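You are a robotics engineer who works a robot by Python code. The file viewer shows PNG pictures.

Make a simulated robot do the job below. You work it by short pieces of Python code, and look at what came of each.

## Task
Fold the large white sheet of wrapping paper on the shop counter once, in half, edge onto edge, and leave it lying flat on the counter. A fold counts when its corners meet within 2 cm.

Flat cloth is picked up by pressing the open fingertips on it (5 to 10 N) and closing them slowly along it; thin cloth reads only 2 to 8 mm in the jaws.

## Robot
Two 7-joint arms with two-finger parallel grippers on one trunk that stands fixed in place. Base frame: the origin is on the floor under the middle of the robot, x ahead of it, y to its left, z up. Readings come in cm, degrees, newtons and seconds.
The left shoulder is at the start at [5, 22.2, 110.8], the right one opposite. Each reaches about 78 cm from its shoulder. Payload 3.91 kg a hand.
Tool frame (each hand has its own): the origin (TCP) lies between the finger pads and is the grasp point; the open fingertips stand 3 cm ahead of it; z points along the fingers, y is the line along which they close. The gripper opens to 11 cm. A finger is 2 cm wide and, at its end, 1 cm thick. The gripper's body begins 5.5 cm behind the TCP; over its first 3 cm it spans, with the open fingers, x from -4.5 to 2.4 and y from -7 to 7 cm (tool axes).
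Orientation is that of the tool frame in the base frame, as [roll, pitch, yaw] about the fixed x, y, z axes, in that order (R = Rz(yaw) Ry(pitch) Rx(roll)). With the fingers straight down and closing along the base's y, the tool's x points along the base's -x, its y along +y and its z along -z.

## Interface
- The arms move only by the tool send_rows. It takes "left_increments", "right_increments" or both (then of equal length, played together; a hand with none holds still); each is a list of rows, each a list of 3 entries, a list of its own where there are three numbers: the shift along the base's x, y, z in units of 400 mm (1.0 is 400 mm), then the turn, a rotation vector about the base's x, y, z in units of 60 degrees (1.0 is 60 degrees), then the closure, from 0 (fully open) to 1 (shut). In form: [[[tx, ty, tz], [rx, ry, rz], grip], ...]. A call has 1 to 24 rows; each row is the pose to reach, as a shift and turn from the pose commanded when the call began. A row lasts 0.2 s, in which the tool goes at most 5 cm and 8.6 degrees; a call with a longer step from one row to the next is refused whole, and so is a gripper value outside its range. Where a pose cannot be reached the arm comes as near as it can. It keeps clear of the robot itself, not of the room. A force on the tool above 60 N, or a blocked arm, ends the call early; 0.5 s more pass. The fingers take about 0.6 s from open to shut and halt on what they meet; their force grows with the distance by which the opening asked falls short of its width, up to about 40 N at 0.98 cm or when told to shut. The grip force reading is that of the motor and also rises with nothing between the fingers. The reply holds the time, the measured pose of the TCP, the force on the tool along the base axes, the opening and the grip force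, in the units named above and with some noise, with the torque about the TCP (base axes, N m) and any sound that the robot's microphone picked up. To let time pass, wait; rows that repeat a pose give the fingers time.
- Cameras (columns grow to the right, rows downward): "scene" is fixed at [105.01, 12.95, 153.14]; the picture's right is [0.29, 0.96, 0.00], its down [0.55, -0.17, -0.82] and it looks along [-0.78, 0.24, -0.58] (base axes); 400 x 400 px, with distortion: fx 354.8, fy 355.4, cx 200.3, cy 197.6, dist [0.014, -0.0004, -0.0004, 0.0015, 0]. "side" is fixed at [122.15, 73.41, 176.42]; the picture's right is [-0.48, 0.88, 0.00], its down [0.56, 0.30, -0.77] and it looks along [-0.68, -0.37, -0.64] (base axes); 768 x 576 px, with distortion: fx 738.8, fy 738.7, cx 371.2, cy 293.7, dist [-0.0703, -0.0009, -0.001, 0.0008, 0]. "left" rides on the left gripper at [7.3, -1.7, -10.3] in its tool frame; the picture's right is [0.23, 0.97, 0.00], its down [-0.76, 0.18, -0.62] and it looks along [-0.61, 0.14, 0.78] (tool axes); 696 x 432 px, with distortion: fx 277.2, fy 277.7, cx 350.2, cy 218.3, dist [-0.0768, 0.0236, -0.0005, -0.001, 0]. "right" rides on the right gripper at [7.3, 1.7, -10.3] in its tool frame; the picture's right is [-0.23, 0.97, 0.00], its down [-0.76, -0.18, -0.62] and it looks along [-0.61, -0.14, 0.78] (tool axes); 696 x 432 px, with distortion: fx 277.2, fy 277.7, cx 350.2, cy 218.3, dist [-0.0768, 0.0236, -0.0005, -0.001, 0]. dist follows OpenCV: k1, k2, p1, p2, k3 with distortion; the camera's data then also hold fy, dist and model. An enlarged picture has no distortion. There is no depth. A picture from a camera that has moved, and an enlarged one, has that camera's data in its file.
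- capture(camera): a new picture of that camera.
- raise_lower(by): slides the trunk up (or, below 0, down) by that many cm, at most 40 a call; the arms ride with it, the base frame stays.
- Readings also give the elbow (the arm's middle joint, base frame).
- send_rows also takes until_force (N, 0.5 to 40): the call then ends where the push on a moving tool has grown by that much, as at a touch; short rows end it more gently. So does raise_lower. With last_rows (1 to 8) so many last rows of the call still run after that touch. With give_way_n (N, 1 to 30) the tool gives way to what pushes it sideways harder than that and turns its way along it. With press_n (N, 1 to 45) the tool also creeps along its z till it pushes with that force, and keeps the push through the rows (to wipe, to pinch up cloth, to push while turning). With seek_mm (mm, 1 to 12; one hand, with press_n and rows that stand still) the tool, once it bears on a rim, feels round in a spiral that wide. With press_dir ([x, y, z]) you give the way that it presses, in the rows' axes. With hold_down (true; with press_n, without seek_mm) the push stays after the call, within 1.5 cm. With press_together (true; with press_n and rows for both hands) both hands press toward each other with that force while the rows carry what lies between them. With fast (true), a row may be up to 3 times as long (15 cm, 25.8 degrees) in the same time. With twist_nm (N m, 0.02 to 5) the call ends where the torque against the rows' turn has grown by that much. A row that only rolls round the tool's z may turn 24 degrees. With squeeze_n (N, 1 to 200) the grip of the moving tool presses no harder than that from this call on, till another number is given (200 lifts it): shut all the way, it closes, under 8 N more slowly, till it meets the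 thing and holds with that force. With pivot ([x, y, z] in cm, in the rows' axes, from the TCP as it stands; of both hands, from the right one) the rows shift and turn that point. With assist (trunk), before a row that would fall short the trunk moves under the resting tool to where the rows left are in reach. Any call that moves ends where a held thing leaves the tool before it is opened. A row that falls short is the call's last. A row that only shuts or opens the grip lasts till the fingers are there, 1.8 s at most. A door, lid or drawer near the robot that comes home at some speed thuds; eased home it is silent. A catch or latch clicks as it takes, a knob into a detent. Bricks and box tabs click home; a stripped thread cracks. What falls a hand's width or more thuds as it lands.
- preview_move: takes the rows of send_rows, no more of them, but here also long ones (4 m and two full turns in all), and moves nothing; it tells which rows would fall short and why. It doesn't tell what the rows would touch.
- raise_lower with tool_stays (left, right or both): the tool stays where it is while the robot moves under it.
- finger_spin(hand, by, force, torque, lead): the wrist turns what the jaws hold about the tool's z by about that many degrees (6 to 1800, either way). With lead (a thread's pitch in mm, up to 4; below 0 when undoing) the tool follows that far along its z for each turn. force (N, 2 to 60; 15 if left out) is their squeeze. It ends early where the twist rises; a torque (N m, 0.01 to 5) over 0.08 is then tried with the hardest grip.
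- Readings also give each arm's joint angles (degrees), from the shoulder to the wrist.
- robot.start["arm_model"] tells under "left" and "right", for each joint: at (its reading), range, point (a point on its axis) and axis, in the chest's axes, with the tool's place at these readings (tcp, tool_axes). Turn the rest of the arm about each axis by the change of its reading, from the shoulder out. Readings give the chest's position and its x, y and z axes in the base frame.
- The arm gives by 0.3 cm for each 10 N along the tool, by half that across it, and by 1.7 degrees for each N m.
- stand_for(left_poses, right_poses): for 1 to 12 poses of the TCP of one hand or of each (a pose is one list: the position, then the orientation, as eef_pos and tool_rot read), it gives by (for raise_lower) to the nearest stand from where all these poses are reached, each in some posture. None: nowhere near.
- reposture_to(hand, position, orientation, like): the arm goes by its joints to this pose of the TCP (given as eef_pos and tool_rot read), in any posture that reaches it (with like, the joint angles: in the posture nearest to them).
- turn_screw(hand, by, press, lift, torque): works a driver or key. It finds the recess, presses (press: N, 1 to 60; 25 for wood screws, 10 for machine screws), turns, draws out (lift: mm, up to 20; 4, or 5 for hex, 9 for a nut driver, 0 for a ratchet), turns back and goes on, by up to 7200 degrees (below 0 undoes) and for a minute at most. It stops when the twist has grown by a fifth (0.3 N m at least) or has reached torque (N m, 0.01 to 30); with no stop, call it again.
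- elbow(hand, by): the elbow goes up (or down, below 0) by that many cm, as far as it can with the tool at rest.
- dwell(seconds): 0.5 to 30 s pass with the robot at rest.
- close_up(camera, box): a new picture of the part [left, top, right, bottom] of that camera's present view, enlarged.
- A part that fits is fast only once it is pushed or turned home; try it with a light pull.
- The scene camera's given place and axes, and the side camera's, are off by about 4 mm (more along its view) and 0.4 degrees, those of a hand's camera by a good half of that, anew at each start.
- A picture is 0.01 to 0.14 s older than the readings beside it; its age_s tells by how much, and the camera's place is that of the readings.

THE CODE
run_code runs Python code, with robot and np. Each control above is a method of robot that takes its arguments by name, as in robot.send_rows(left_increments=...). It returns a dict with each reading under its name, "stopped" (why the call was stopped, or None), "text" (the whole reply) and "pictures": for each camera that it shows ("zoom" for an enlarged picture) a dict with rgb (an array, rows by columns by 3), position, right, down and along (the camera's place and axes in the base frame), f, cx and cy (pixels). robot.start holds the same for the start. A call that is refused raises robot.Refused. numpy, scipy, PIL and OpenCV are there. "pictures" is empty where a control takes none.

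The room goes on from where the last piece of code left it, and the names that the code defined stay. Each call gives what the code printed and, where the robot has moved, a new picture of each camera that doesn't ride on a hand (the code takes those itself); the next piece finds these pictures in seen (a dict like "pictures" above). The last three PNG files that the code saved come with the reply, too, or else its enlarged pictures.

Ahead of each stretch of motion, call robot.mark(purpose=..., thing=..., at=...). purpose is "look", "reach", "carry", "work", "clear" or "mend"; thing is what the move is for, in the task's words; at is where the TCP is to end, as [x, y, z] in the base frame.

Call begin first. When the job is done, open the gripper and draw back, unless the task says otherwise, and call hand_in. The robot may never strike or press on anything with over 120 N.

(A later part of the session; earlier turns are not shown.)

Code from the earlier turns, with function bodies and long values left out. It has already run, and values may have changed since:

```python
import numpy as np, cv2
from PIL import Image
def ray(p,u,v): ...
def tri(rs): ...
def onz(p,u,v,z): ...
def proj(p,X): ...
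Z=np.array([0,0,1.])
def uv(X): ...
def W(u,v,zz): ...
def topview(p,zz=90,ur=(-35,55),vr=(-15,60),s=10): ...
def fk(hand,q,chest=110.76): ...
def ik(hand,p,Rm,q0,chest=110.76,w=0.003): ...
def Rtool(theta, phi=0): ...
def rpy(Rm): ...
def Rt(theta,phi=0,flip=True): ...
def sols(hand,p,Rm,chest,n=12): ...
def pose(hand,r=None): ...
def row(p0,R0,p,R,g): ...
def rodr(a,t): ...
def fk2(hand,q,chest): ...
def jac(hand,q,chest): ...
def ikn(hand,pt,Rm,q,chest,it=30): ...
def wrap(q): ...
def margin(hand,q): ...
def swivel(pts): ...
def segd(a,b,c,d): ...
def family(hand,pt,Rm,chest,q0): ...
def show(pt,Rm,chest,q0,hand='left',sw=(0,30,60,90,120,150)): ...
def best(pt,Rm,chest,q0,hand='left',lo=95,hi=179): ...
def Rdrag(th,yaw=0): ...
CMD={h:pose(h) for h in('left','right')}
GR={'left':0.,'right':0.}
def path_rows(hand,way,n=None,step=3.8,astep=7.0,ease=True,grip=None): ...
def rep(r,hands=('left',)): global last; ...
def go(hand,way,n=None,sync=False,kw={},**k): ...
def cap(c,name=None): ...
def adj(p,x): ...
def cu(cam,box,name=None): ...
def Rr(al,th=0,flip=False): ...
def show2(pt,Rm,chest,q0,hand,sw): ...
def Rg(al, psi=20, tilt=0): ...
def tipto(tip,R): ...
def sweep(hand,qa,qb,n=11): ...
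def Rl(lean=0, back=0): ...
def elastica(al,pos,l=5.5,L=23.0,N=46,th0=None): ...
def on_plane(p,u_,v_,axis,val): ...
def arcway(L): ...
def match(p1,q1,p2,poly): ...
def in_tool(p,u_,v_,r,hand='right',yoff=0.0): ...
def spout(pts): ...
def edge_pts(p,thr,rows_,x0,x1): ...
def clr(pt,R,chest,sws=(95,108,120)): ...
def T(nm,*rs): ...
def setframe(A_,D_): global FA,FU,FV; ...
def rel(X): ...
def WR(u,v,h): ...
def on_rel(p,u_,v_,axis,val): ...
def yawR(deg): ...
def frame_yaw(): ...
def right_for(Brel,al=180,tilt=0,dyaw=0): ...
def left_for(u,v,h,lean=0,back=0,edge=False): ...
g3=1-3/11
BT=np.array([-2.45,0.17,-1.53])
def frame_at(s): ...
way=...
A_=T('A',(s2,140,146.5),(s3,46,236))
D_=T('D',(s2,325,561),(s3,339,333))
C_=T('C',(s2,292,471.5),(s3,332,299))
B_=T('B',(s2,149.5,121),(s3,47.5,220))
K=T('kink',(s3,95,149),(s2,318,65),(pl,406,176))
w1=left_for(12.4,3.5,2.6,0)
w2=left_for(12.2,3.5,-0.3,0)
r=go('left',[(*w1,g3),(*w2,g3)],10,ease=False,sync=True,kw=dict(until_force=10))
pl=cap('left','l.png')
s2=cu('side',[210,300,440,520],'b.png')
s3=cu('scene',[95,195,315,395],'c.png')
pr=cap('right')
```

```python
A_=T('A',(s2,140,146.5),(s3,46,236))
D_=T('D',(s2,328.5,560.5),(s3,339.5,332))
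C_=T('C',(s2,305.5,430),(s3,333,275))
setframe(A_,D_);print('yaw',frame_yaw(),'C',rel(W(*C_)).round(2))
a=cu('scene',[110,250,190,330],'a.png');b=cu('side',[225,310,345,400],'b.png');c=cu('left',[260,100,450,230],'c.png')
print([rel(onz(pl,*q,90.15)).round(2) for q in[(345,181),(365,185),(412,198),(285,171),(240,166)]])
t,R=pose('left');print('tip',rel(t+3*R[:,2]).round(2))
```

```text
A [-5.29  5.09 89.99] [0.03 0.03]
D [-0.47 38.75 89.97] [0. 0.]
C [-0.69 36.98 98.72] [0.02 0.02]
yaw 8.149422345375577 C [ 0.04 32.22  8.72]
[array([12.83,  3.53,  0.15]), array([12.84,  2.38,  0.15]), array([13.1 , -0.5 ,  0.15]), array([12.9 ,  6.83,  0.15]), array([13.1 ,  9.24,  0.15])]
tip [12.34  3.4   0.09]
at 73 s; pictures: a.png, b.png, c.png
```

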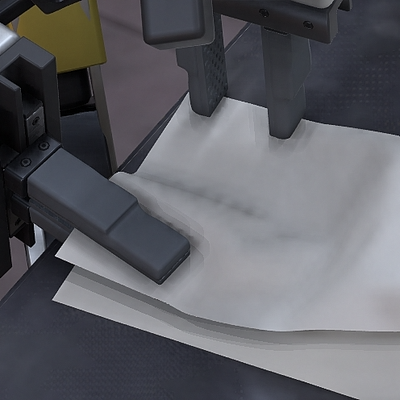

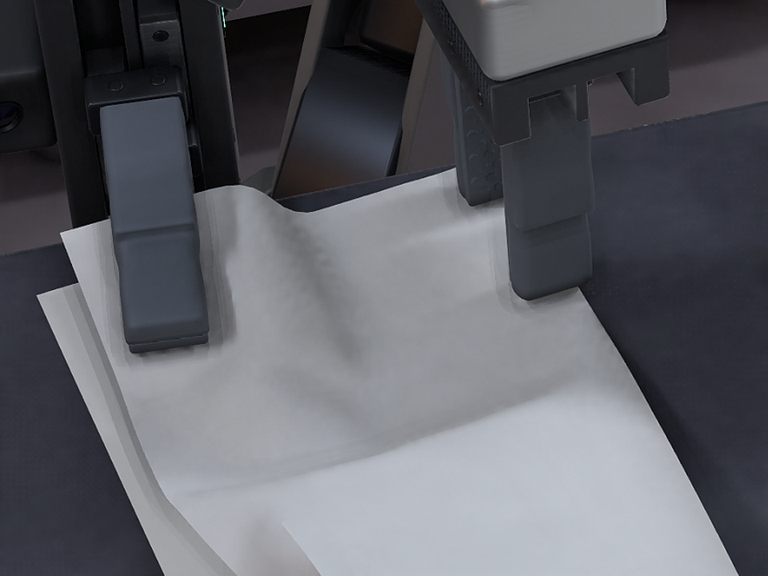

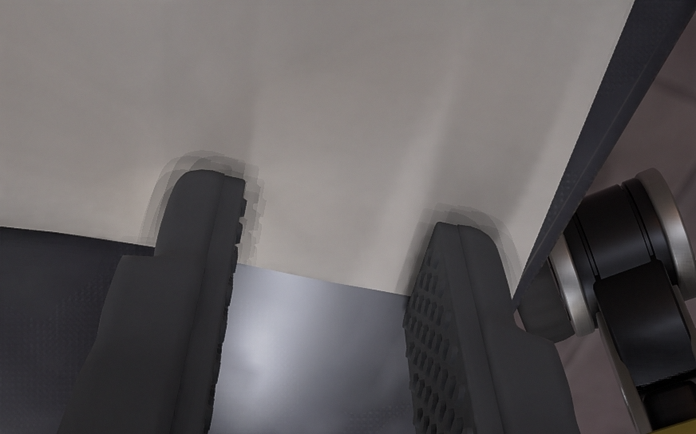

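```python
robot.mark(purpose='work',thing='crease the fold',at=pose('left')[0].round(1).tolist())
r=robot.send_rows(left_increments=[[[0,0,-0.15/40],[0,0,0],g3]]*3,press_n=12,press_dir=[0,0,-1],hold_down=True);rep(r)
pR_,RR_=pose('right');b_=rel(pR_+RR_@BT);print(b_)
Rn=yawR(2.2)@RR_
pe=WR(0.1,0.0,b_[2])-Rn@BT
robot.mark(purpose='work',thing='lay corner on corner',at=pe.round(1).tolist())
rows=[row(pR_,RR_,pR_+0.6*Z,RR_,1),row(pR_,RR_,(pR_+pe)/2+0.75*Z,yawR(1.1)@RR_,1),row(pR_,RR_,pe+0.7*Z,Rn,1),row(pR_,RR_,pe+0.35*Z,Rn,1)]
r=robot.send_rows(right_increments=rows);rep(r,('right',))
r=robot.send_rows(right_increments=[[[0,0,-x/40],[0,0,0],1.0] for x in(0.15,0.25,0.25,0.25)],press_n=6,press_dir=[0,0,-1],hold_down=True);rep(r,('right','left'))
pl=cap('left','l.png');s2=cu('side',[210,300,440,520],'b.png');s3=cu('scene',[95,195,315,395],'c.png')
```

```text
t 74.4 stopped None
left tcp [ 7.4   6.71 93.08] tip [ 7.39  6.71 90.08] rot [180.0, -0.2, -37.0] F [-1.7, -0.7, 10.8] w 2.96 gf 0.0
  q [ 108.5   42.2 -113.3   96.   -77.2   78.2   12.6] elbow [27.42, 40.78, 117.62] chest 110.77 spout 9.3
[0.86470438 0.04816404 1.99327282]
t 75.6 stopped None
right tcp [-2.67  6.74 91.62] tip [-2.82  9.72 91.3 ] rot [96.1, -0.2, 132.2] F [-0.4, 5.1, 0.8] w 0.16 gf 39.9
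  q [ 37.3   3.8 -54.8  86.7  -2.8 -25.9 124.8] elbow [23.8, -22.48, 87.88] chest 110.77 
t 76.8 stopped None
right tcp [-2.66  6.72 91.61] tip [-2.81  9.7  91.31] rot [95.7, -0.1, 132.3] F [-1.2, 2.6, 6.8] w 0.16 gf 40.1
  q [ 37.    3.6 -54.5  86.5  -3.1 -25.2 124.6] elbow [23.65, -22.55, 87.76] chest 110.78 
left tcp [ 7.37  6.68 93.14] tip [ 7.34  6.67 90.14] rot [179.9, -0.4, -37.3] F [-0.1, -1.1, 13.2] w 2.92 gf 0.1
  q [ 108.5   42.1 -113.2   96.   -77.3   77.9   12.6] elbow [27.16, 40.91, 117.07] chest 110.78 spout 9.3
at 77 s; pictures: scene, side, l.png, b.png, c.png
```

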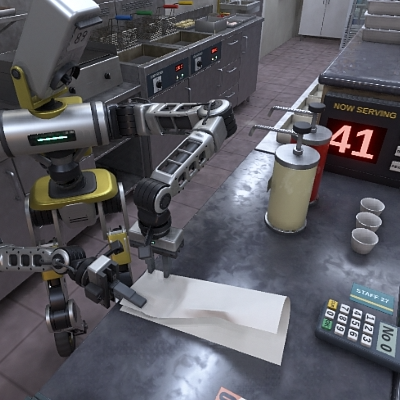

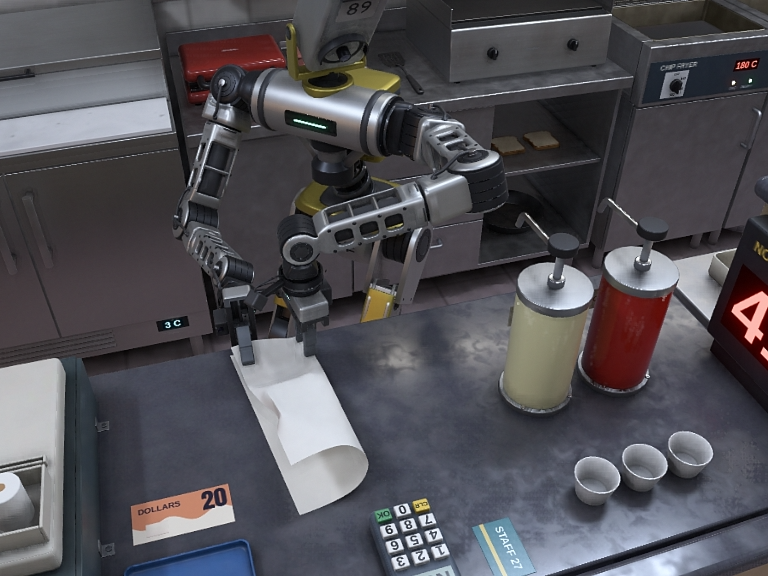

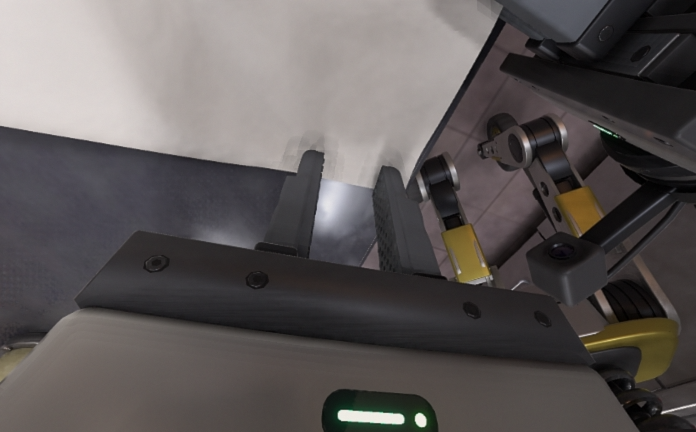

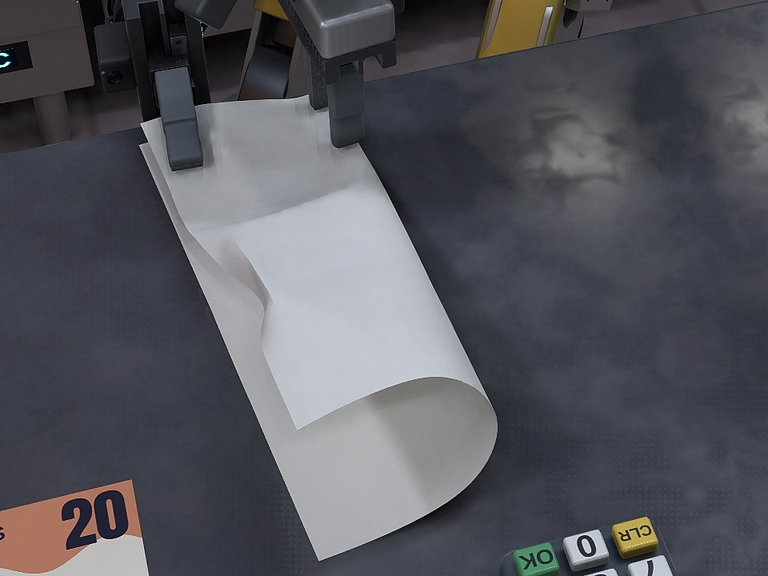

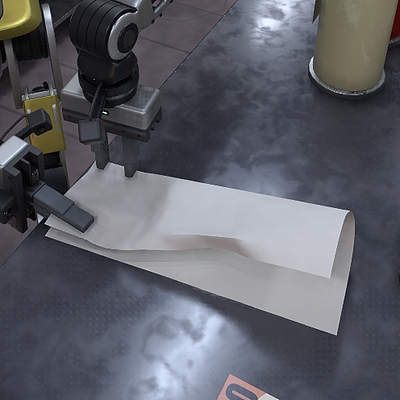

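```python
A_=T('A',(s2,139,145.5),(s3,45,235))
D_=T('D',(s2,319,560.5),(s3,337,335))
C_=T('C',(s2,297.5,429.5),(s3,331,277.5))
B_=T('B',(s2,140,123),(s3,45,223.5))
setframe(A_,D_);print('yaw',frame_yaw(),'B',rel(W(*B_)).round(2),'C',rel(W(*C_)).round(2))
far_s=[(297,429),(350,402),(400,382),(440,377),(475,388),(494,410),(496,440),(480,477),(440,510),(319,560)]
fs=np.array([on_rel(s2,*q,1,32.2+1.8*i/9) for i,q in enumerate(far_s)]);print(fs.round(1),np.cumsum(np.r_[0,np.linalg.norm(np.diff(fs,axis=0),axis=1)]).round(1))
pL,RL=pose('left');CMD['left']=(pL-0.4*Z,RL);GR['left']=g3
way=[(*left_for(12.0,4.0,3.5),g3),(*left_for(10.5,10,8.3),0.35),(*left_for(9.0,17.5,10.5),0.0),(*left_for(8.6,20,8.8),0.0)]
print(robot.preview_move(left_increments=path_rows('left',way,10))['text'])
robot.mark(purpose='reach',thing='crest of the rolled flap',at=way[-1][0].round(1).tolist())
r=go('left',way,10,sync=True);rep(r,('right',))
pl=cap('left','l.png');s2=cu('side',[210,300,440,520],'b.png');s3=cu('scene',[95,195,315,395],'c.png')
```

```text
A [-5.32  4.99 90.06] [0.08 0.08]
D [-0.94 38.63 90.03] [0.01 0.01]
C [-1.07 36.9  98.79] [0.01 0.01]
B [-5.05  5.08 91.98] [0.02 0.02]
yaw 7.404797561827929 B [0.25 0.12 1.98] C [ 0.09 32.19  8.79]
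[[ 0.1 32.2  8.8]
 [ 2.8 32.4  9.7]
 [ 5.5 32.6 10.2]
 [ 7.5 32.8  9.7]
 [ 9.3 33.   8.2]
 [10.3 33.2  6.1]
 [10.3 33.4  3.8]
 [ 9.3 33.6  1.5]
 [ 6.9 33.8  0.2]
 [-0.  34.   0.2]] [ 0.   2.9  5.6  7.7 10.1 12.4 14.7 17.3 20.  26.9]
every row is in reach
t 79.2 stopped None
left tcp [  6.11  23.75 101.59] tip [ 6.15 23.76 98.59] rot [-179.8, 0.8, -37.4] F [-0.9, -0.9, 0.1] w 10.87 gf 0.0
  q [ 105.7   26.4 -108.4   36.7  -73.2   95.3  -28.8] elbow [31.6, 33.7, 117.49] chest 110.72 spout 15.7
t 79.2 stopped None
right tcp [-2.81  6.57 91.58] tip [-2.95  9.55 91.27] rot [95.9, -0.3, 132.4] F [-1.0, 2.1, 5.8] w 0.16 gf 39.8
  q [ 37.1   3.9 -54.7  86.7  -2.6 -25.3 124.5] elbow [24.02, -22.65, 87.52] chest 110.72
at 79 s; pictures: scene, side, l.png, b.png, c.png
```

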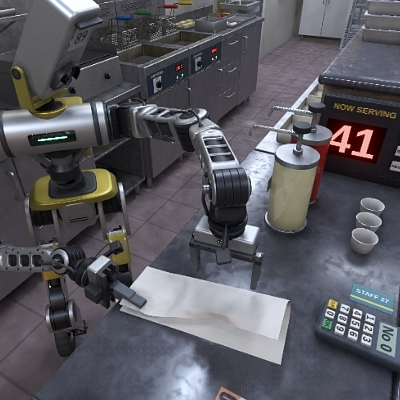

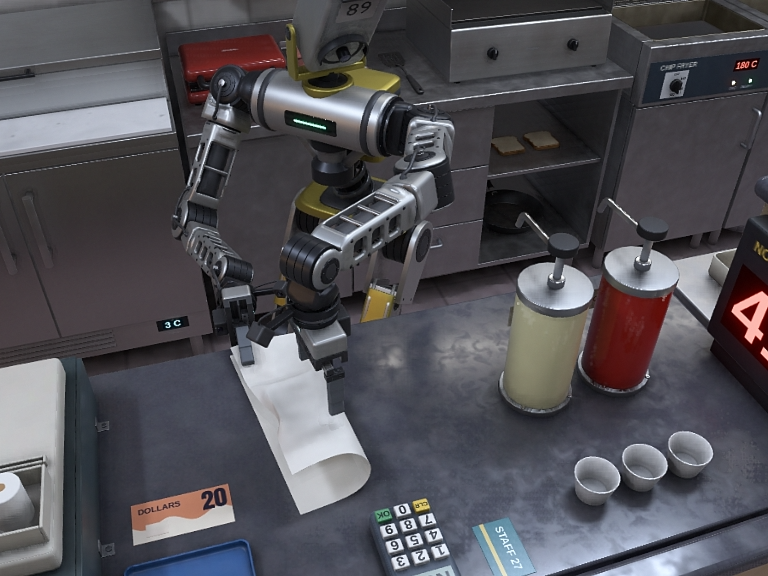

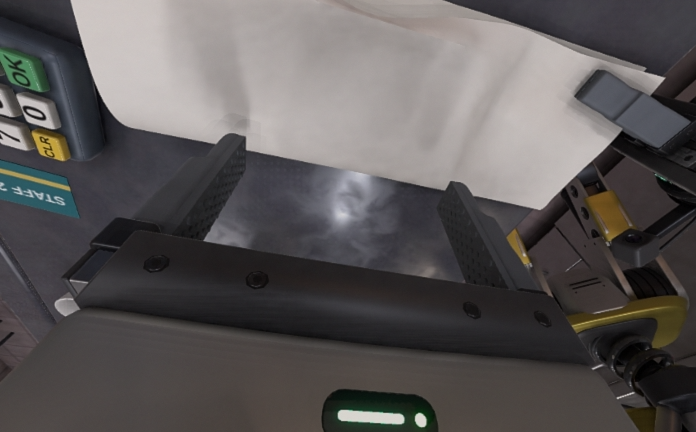

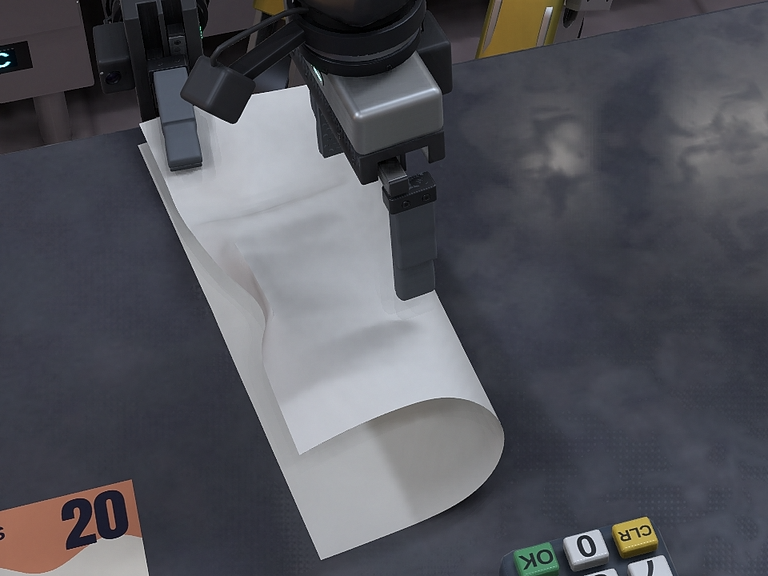

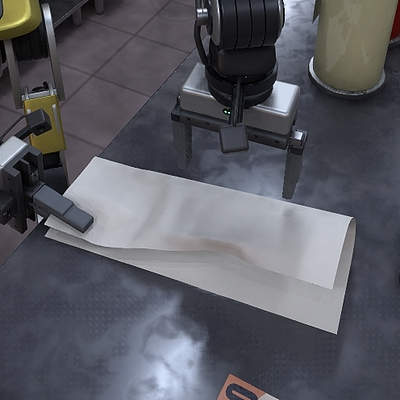

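```python
way=[(*left_for(8.7,20,6.3),0.0),(*left_for(9.0,20,3.0),0.0)]
robot.mark(purpose='work',thing='press the rolled flap flat',at=left_for(9.2,20,0.2)[0].round(1).tolist())
r=go('left',way,8)
pl=cap('left','l.png');s2=cu('side',[210,320,440,530],'b.png');s3=cu('scene',[95,195,315,395],'c.png')
```

```text
t 81.1 stopped None
left tcp [ 6.05 23.58 95.88] tip [ 6.05 23.58 92.88] rot [-180.0, 0.0, -37.4] F [-0.1, 0.1, 0.4] w 10.87 gf 0.0
  q [ 100.9   29.5 -108.4   42.8  -74.1   88.4  -25.9] elbow [31.66, 35.15, 115.2] chest 110.72 spout 13.8
at 81 s; pictures: scene, side, l.png, b.png, c.png
```

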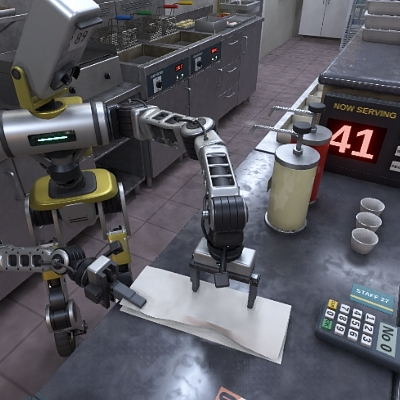

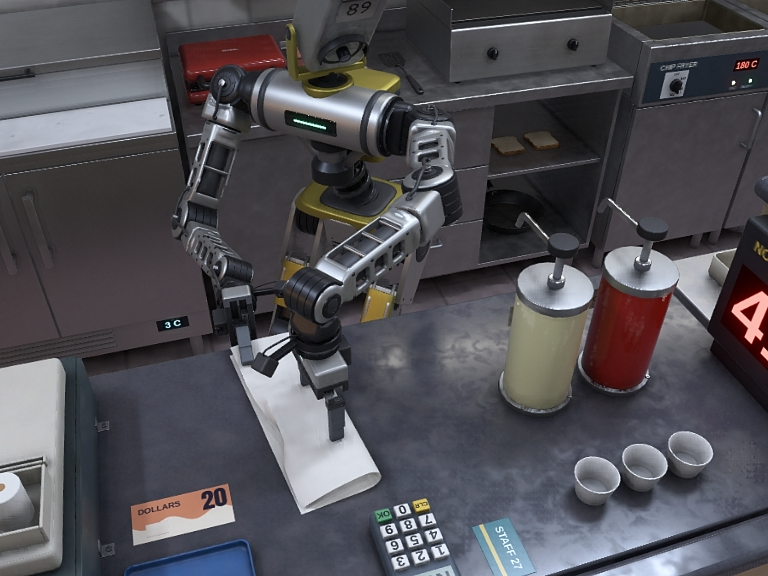

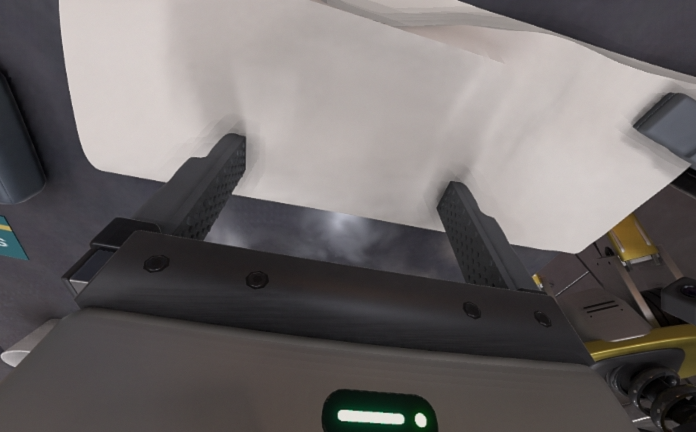

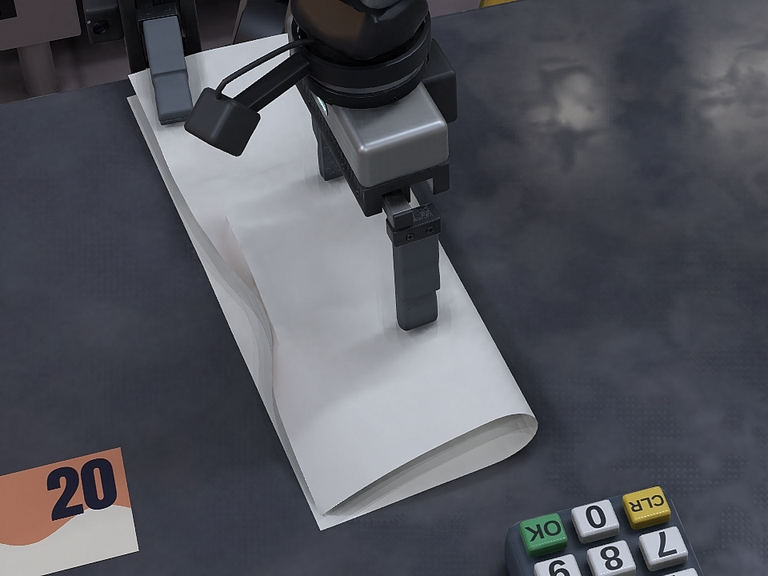

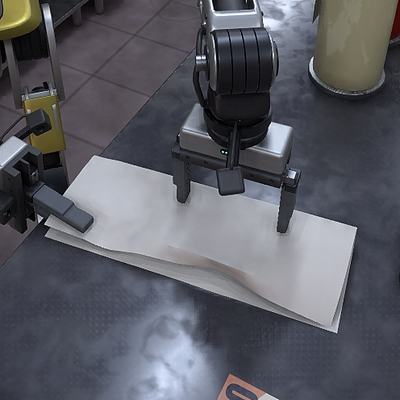

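```python
A_=T('A',(s2,127,98.5),(s3,45,235))
D_=T('D',(s2,321,530),(s3,337,333))
C_=T('C',(s2,319.5,517),(s3,331.5,328.5))
setframe(A_,D_);print('yaw',frame_yaw(),'C',rel(W(*C_)).round(2))
cr=rel(W(*C_))
if abs(cr[0])<0.9:
    t,R=pose('left');b_=rel(t+3*R[:,2]);print(b_)
    way=[(*left_for(b_[0]+0.1-0.5*cr[0],b_[1],-0.35),0.0)]
    r=go('left',way,8,ease=False,sync=True,kw=dict(until_force=12));rep(r,('right',))
    pl=cap('left','l.png');s2=cu('side',[210,320,440,530],'b.png');s3=cu('scene',[95,195,315,395],'c.png')
```

```text
A [-5.37  5.05 90.12] [0.1 0.1]
D [-0.69 38.56 89.97] [0. 0.]
C [-0.62 37.93 90.16] [0.01 0.01]
yaw 7.948026553010602 C [ 0.16 33.22  0.16]
[ 8.74922322 19.93199893  2.88      ]
t 83.1 stopped None
left tcp [ 5.92 23.48 93.18] tip [ 5.92 23.48 90.18] rot [179.9, -0.1, -36.8] F [-2.7, 1.4, 8.6] w 10.87 gf 0.4
  q [  97.9   29.7 -108.4   43.1  -74.7   85.3  -25.1] elbow [31.35, 35.12, 113.84] chest 110.75 spout 13.7
t 83.1 stopped None
right tcp [-2.82  6.54 91.58] tip [-2.96  9.52 91.27] rot [95.9, -0.1, 132.4] F [1.2, 2.6, 5.3] w 0.16 gf 40.3
  q [ 37.1   3.9 -54.6  86.6  -2.7 -25.2 124.5] elbow [24.02, -22.65, 87.52] chest 110.75
at 83 s; pictures: scene, side, l.png, b.png, c.png
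```

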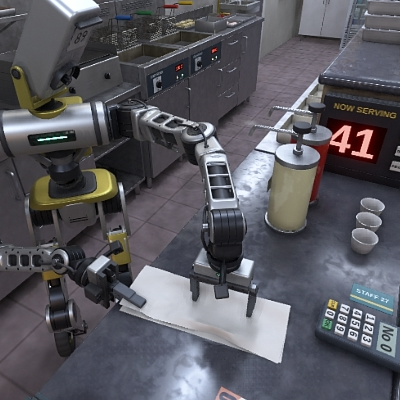

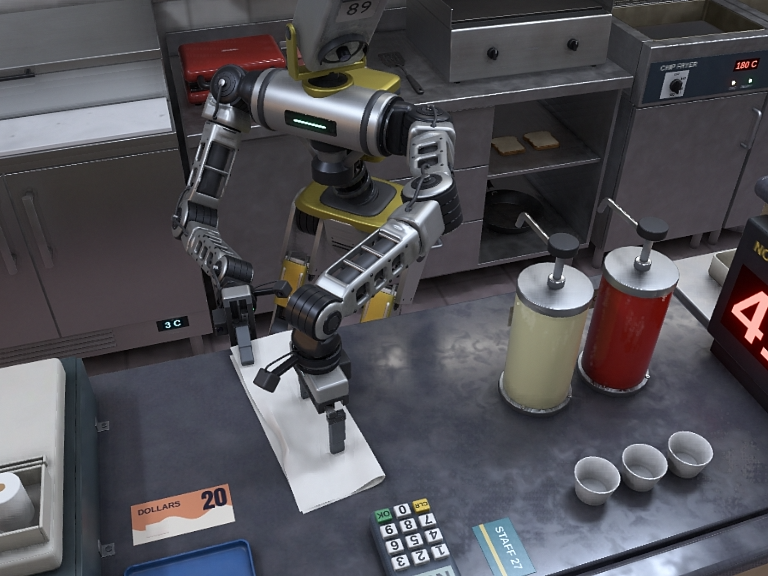

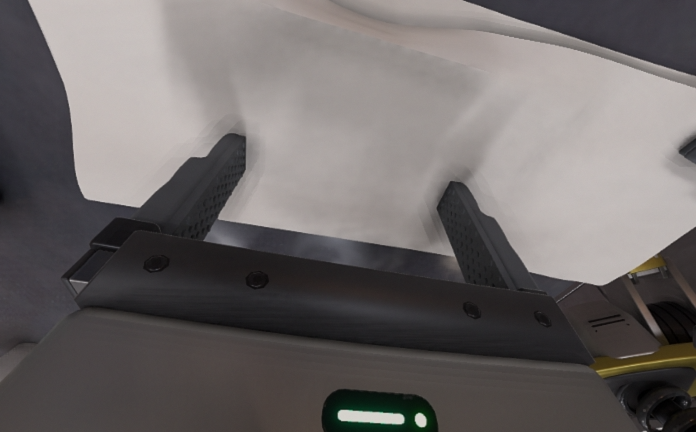

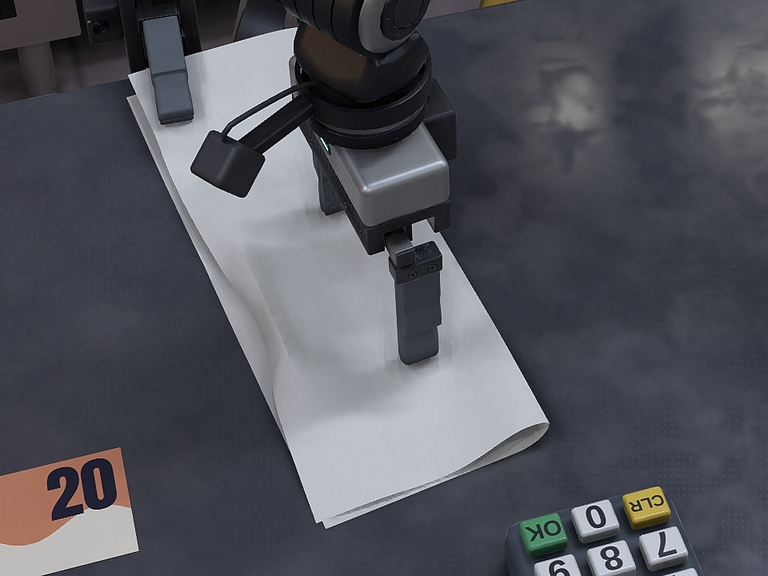

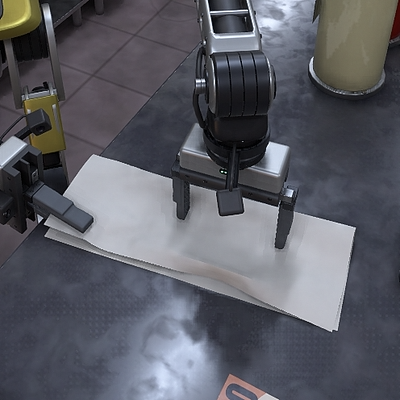

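```python
A_=T('A',(s2,127,98.5),(s3,45,235))
D_=T('D',(s2,326,528.5),(s3,337.5,330.5))
C_=T('C',(s2,315,523),(s3,332,331.5))
setframe(A_,D_);print('yaw',frame_yaw(),'C',rel(W(*C_)).round(2),'nose',rel(W(*T('n',(s2,549,426),(s3,355.5,227)))).round(2))
pL,RL=pose('left');CMD['left']=(pL-0.35*Z,RL)
way=[(*left_for(9.0,19.8,2.2),0.0),(*left_for(10.6,18.3,4.2),0.0),(*left_for(11.9,16.3,3.2),0.0)]
robot.mark(purpose='work',thing='crease the fold',at=left_for(12.0,16.3,0.2)[0].round(1).tolist())
r=go('left',way,6,sync=True)
pl=cap('left','l.png');s2=cu('side',[210,320,440,530],'b.png');s3=cu('scene',[95,195,315,395],'c.png')
```

```text
A [-5.37  5.05 90.12] [0.1 0.1]
D [-0.43 38.53 89.96] [0.02 0.02]
C [-0.87 38.09 90.04] [0.05 0.05]
n [11.86 36.63 91.15] [0.11 0.11]
yaw 8.404895589879667 C [-0.37 33.34  0.04] nose [12.43 33.76  1.15]
t 84.8 stopped None
left tcp [ 8.75 19.48 96.08] tip [ 8.75 19.48 93.08] rot [-180.0, 0.0, -36.9] F [-1.0, -0.2, -0.4] w 10.87 gf 0.0
  q [ 106.3   40.6 -111.2   67.2  -74.7   85.4  -13.1] elbow [28.0, 40.34, 116.89] chest 110.82 spout 9.5
at 85 s; pictures: scene, side, l.png, b.png, c.png
```

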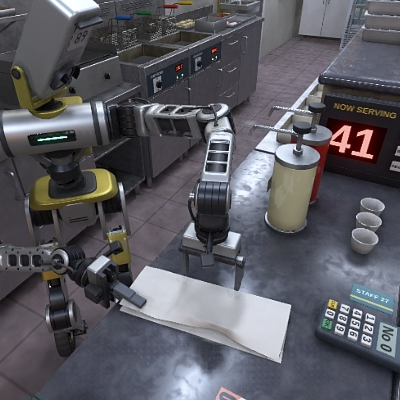

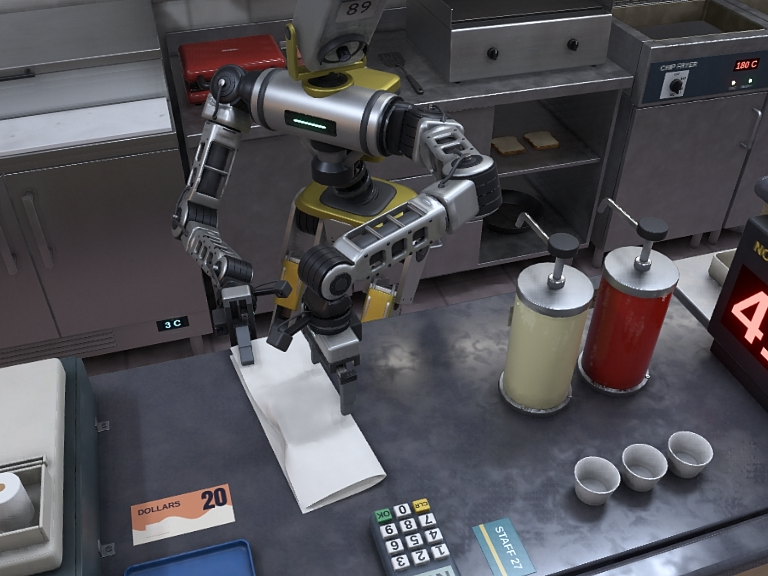

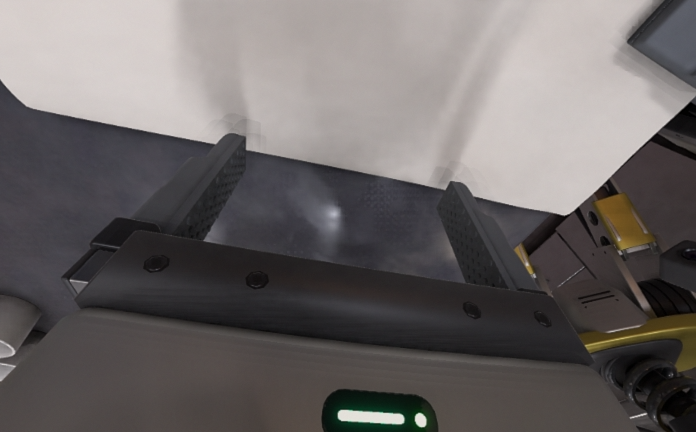

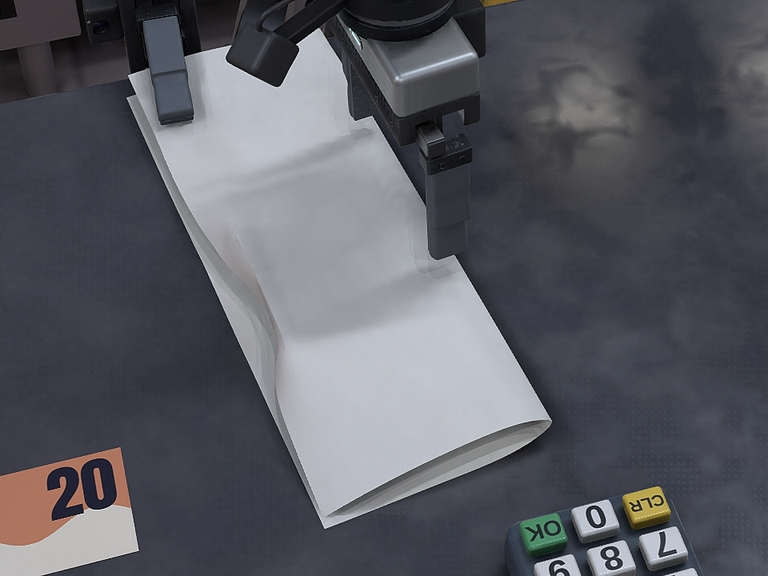

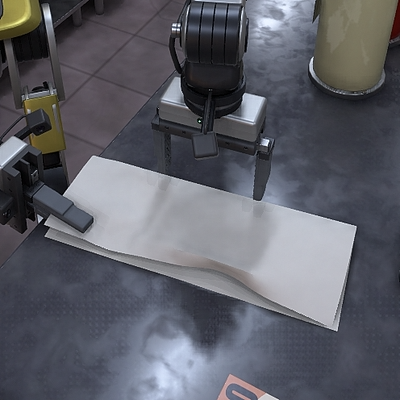

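```python
def dabs(spots,first_down=False,end_h=2.6,g=0.0,depth=-0.3,lift=2.6):
    p0,R0=CMD['left'];W_=[]
    for i,sp in enumerate(spots):
        u,v,lean=sp[:3];bk=sp[3] if len(sp)>3 else 0
        f=lambda h,du=0,dv=0:left_for(u+du,v+dv,h+0.95*np.sin(np.radians(lean)),lean,bk)
        if not(i==0 and first_down):W_.append(f(lift))
        W_+= [f(1.5),f(0.6),f(depth),f(depth),f(depth),f(1.2)]
        if i+1<len(spots):
            nx=spots[i+1];W_.append(left_for((u+nx[0])/2,(v+nx[1])/2,lift+0.2,(lean+nx[2])/2))
        else:W_.append(f(end_h))
    rows=[row(p0,R0,p,R,g) for p,R in W_]
    txt=robot.preview_move(left_increments=rows)['text'];print(len(rows),txt)
    if 'every row' not in txt:return None
    r=robot.send_rows(left_increments=rows);rep(r,('left','right'));GR['left']=g
    CMD['left']=W_[-1] if not r['stopped'] else pose('left',r);return r
r=dabs([(12.1,16.3,0),(12.1,20,0)],first_down=True)
pl=cap('left','l.png');s2=cu('side',[210,320,440,530],'b.png');s3=cu('scene',[95,195,315,395],'c.png')
```

```text
15 every row is in reach
t 88.6 stopped None
left tcp [ 9.47 23.27 95.54] tip [ 9.46 23.28 92.54] rot [-179.8, -0.1, -36.4] F [-0.6, 0.2, -0.5] w 10.87 gf 0.0
  q [ 103.1   38.6 -109.7   56.1  -75.2   86.4  -21.1] elbow [28.83, 39.56, 115.88] chest 110.82 spout 9.8
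right tcp [-2.66  6.56 91.69] tip [-2.8   9.55 91.39] rot [95.8, 0.0, 132.4] F [-0.5, 0.6, 7.1] w 0.16 gf 39.6
  q [ 37.1   4.  -54.6  86.7  -2.6 -25.2 124.4] elbow [23.73, -22.8, 87.87] chest 110.82
at 89 s; pictures: scene, side, l.png, b.png, c.png
```

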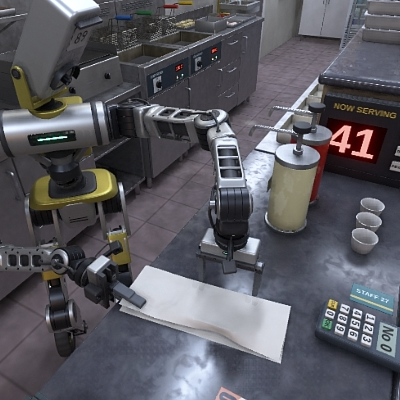

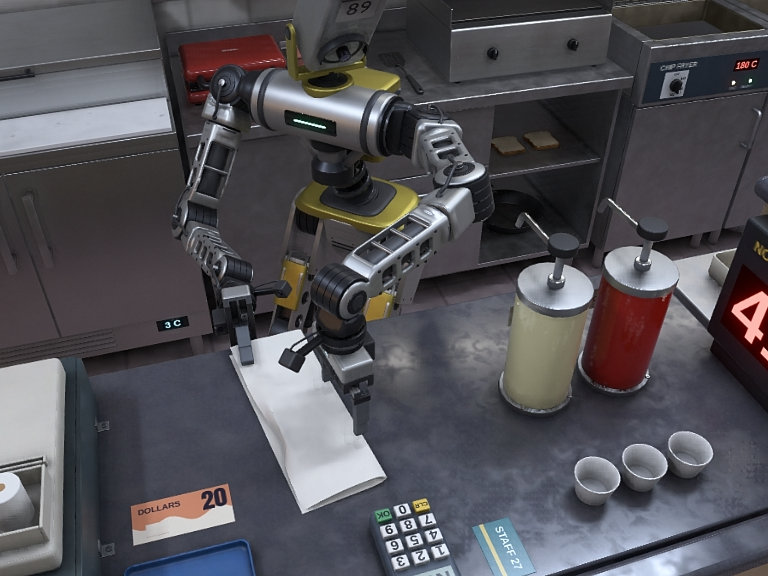

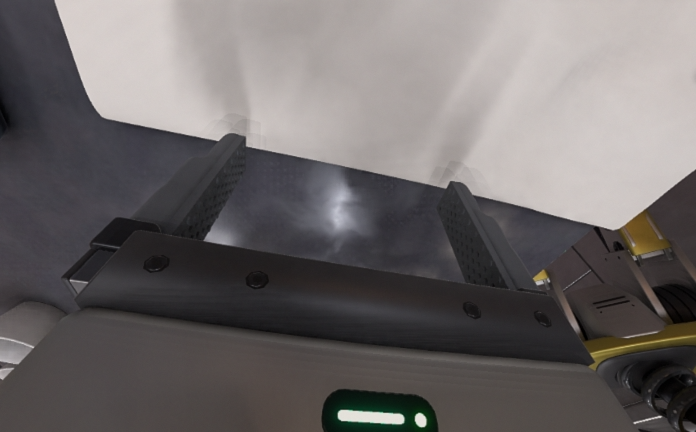

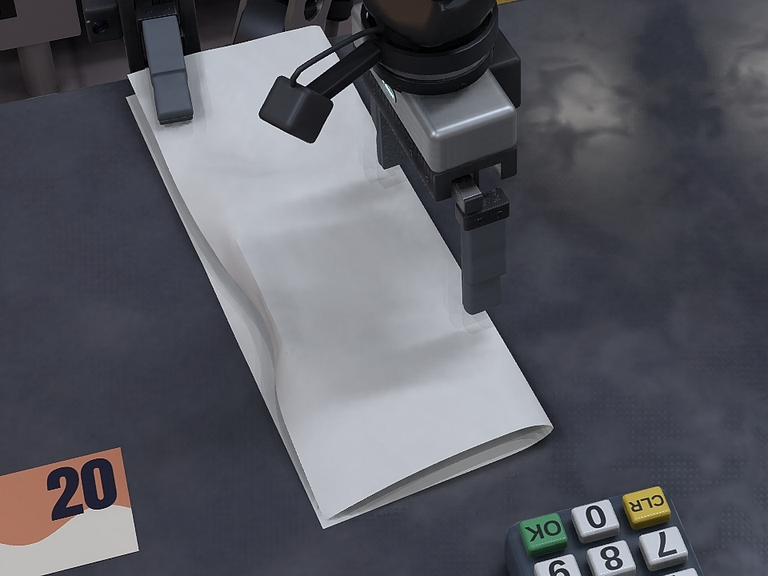

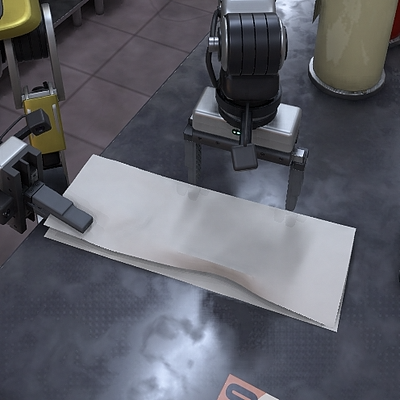

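```python
robot.mark(purpose='work',thing='crease the fold',at=left_for(11.9,26.9,0.3,7)[0].round(1).tolist())
r=dabs([(12.1,23.7,0),(11.8,26.9,7)],end_h=3.5)
pl=cap('left','l.png');s2=cu('side',[210,320,440,530],'b.png');s3=cu('scene',[95,195,315,395],'c.png')
```

```text
16 every row is in reach
t 92.3 stopped None
left tcp [10.6  29.95 96.15] tip [10.22 30.01 93.17] rot [-180.0, -7.3, -36.5] F [-0.2, 0.0, 0.0] w 10.87 gf 0.0
  q [  98.6   33.6 -104.9   31.5  -73.1   85.2  -39.5] elbow [30.55, 37.18, 114.0] chest 110.82 spout 11.5
right tcp [-2.68  6.6  91.69] tip [-2.82  9.58 91.39] rot [95.8, 0.0, 132.4] F [-1.6, 0.4, 6.4] w 0.16 gf 40.2
  q [ 37.1   3.9 -54.6  86.6  -2.5 -25.2 124.3] elbow [23.82, -22.48, 87.44] chest 110.82
at 92 s; pictures: scene, side, l.png, b.png, c.png
```

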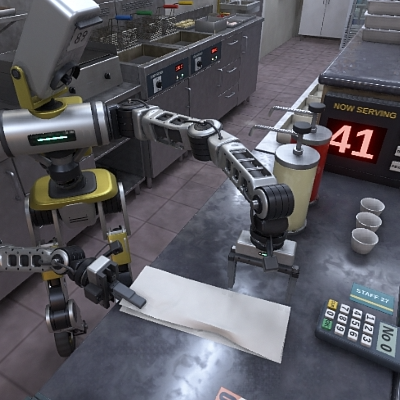

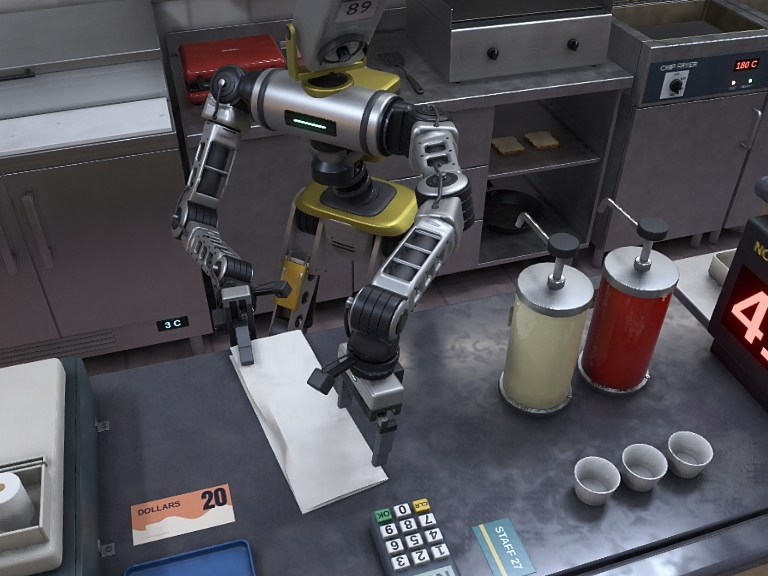

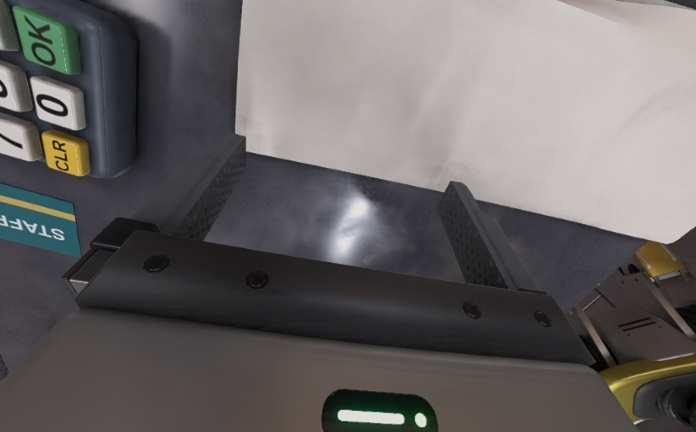

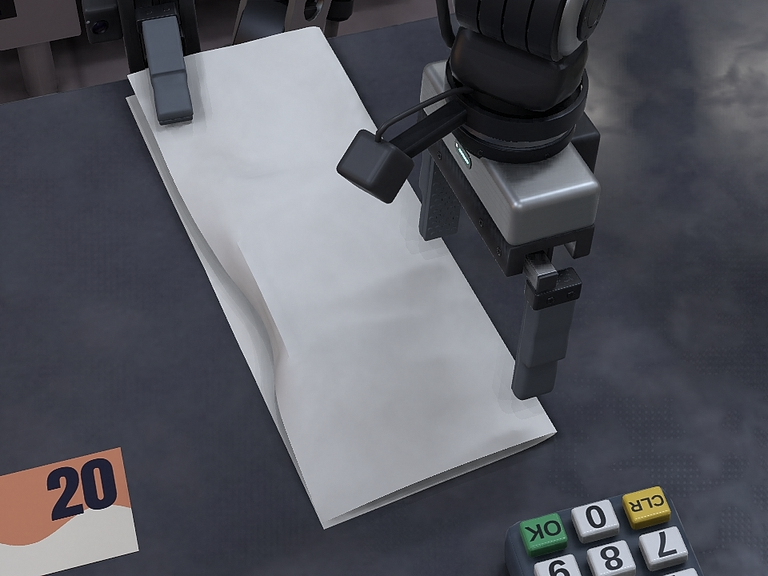

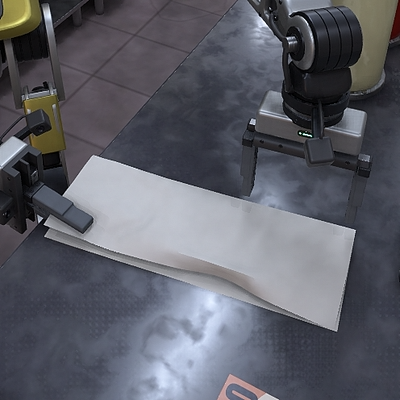

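```python
A_=T('A',(s2,126,98.5),(s3,44,237))
D_=T('D',(s2,325,529),(s3,337.5,331))
setframe(A_,D_);print('yaw',frame_yaw())
print('fold far',rel(W(*T('n',(s2,557,433),(s3,355.5,230)))).round(2),'fold near',rel(W(*T('n',(s2,319,26),(s3,94,154)))).round(2))
a=cu('side',[255,390,325,480],'a.png');b=cu('scene',[165,300,265,370],'b.png');pr=cap('right','r.png')
```

```text
A [-5.47  4.93 89.93] [0.02 0.02]
D [-0.48 38.54 89.97] [0.02 0.02]
yaw 8.44600365083497
n [12.27 36.62 90.25] [0.02 0.02]
n [ 7.16  3.23 91.15] [0.02 0.02]
fold far [12.89 33.95  0.25] fold near [12.74  0.17  1.15]
at 92 s; pictures: a.png, b.png, r.png
```

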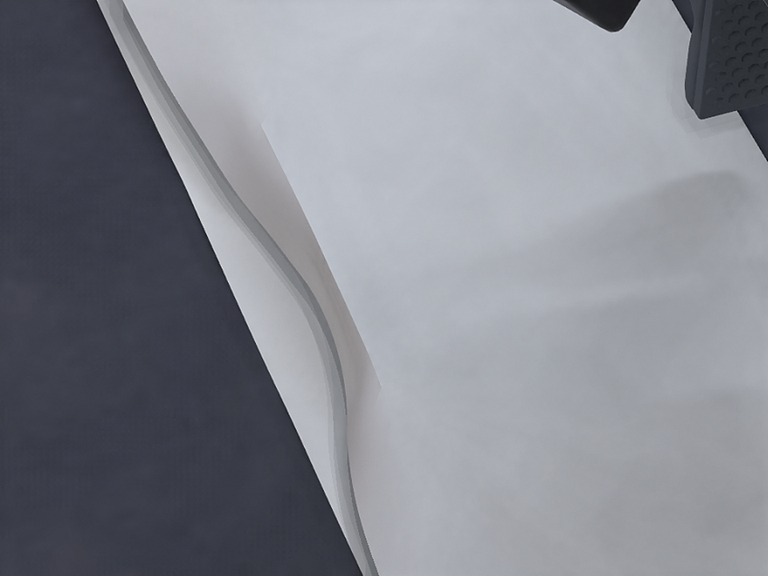

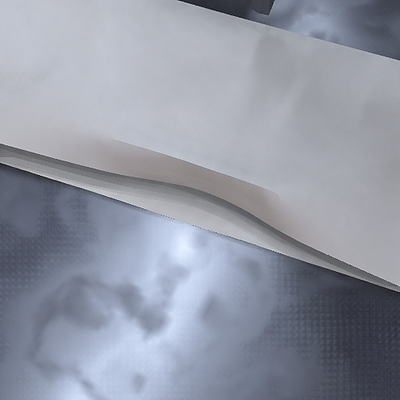

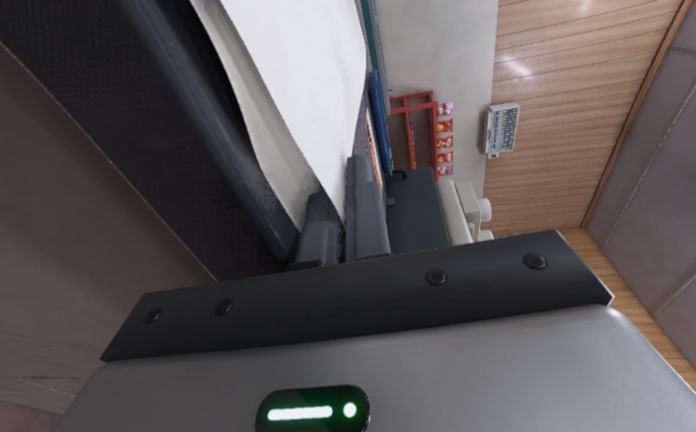

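```python
for nm,qa,qb in[('ridge near',(261,123),(112,140)),('ridge far',(381,390),(278,195))]:print(rel(W(*T(nm,(a,*qa),(b,*qb)))).round(2))
se=[(122,0),(165,80),(205,145),(240,200),(290,262),(318,305),(338,355),(346,410),(350,470),(362,525),(378,575)]
for q in[(20,147),(70,160),(120,175),(160,182),(195,189),(230,204),(270,229),(320,252),(380,279)]:
    m_=match(b,q,a,se);print(rel(W(*m_[0])).round(1),m_[1])
```

```text
ridge near [-1.29 20.48 91.98] [0.02 0.02]
[ 1.85 16.    1.98]
ridge far [-0.17 29.02 91.86] [0.01 0.01]
[ 1.7  24.61  1.86]
[ 0.3 11.6  1.4] 0.0
[ 0.5 14.3  1.4] 0.0
[ 0.8 16.8  0.8] 0.0
[ 1.2 18.8  0.6] 0.0
[ 1.5 20.5  0.6] 0.0
[ 1.4 22.3  0.4] 0.01
[ 0.8 24.5  0.3] 0.0
[ 0.3 27.1  0.6] 0.0
[-0.5 29.9  2.1] 0.48
at 92 s; pictures: none, as the robot has not moved
```

```python
g5=1-5/11
CMD['left']=pose('left');LE=13
way=[(*left_for(7,23.5,4.3,11,edge=True),0.35),(*left_for(2.3,20.3,3.0,LE,edge=True),g5)]
rows=path_rows('left',way,6)
p0,R0=CMD['left']
tail=[left_for(u,20.3,h,LE,edge=True) for u,h in[(2.3,2.3),(2.35,1.8),(2.6,1.4),(2.65,1.0),(2.4,0.6),(2.1,0.2),(2.0,-0.2),(2.0,-0.3),(2.0,-0.3)]]
rows+=[row(p0,R0,p,R,g5) for p,R in tail]
print(robot.preview_move(left_increments=rows)['text'])
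robot.mark(purpose='mend',thing='press the dent in the sheet flat',at=tail[-1][0].round(1).tolist())
r=robot.send_rows(left_increments=rows);rep(r,('left','right'));CMD['left']=tail[-1];GR['left']=g5
pl=cap('left','l.png');s2=cu('side',[210,320,440,530],'b.png');s3=cu('scene',[95,195,315,395],'c.png')
```

```text
every row is in reach
t 95.3 stopped None
left tcp [-0.8  24.76 93.33] tip [-1.45 24.87 90.4 ] rot [-179.9, -12.8, -36.3] F [-2.1, -0.4, 4.1] w 4.96 gf 0.1
  q [  94.7   20.7 -106.3   27.5  -68.3   76.3  -31.5] elbow [33.62, 30.97, 112.61] chest 110.82 spout 18.3
right tcp [-2.68  6.6  91.69] tip [-2.82  9.58 91.39] rot [95.8, -0.1, 132.4] F [-1.2, 0.9, 6.2] w 0.16 gf 39.8
  q [ 37.1   3.8 -54.5  86.5  -2.6 -25.1 124.3] elbow [23.82, -22.48, 87.44] chest 110.82
at 95 s; pictures: scene, side, l.png, b.png, c.png
```

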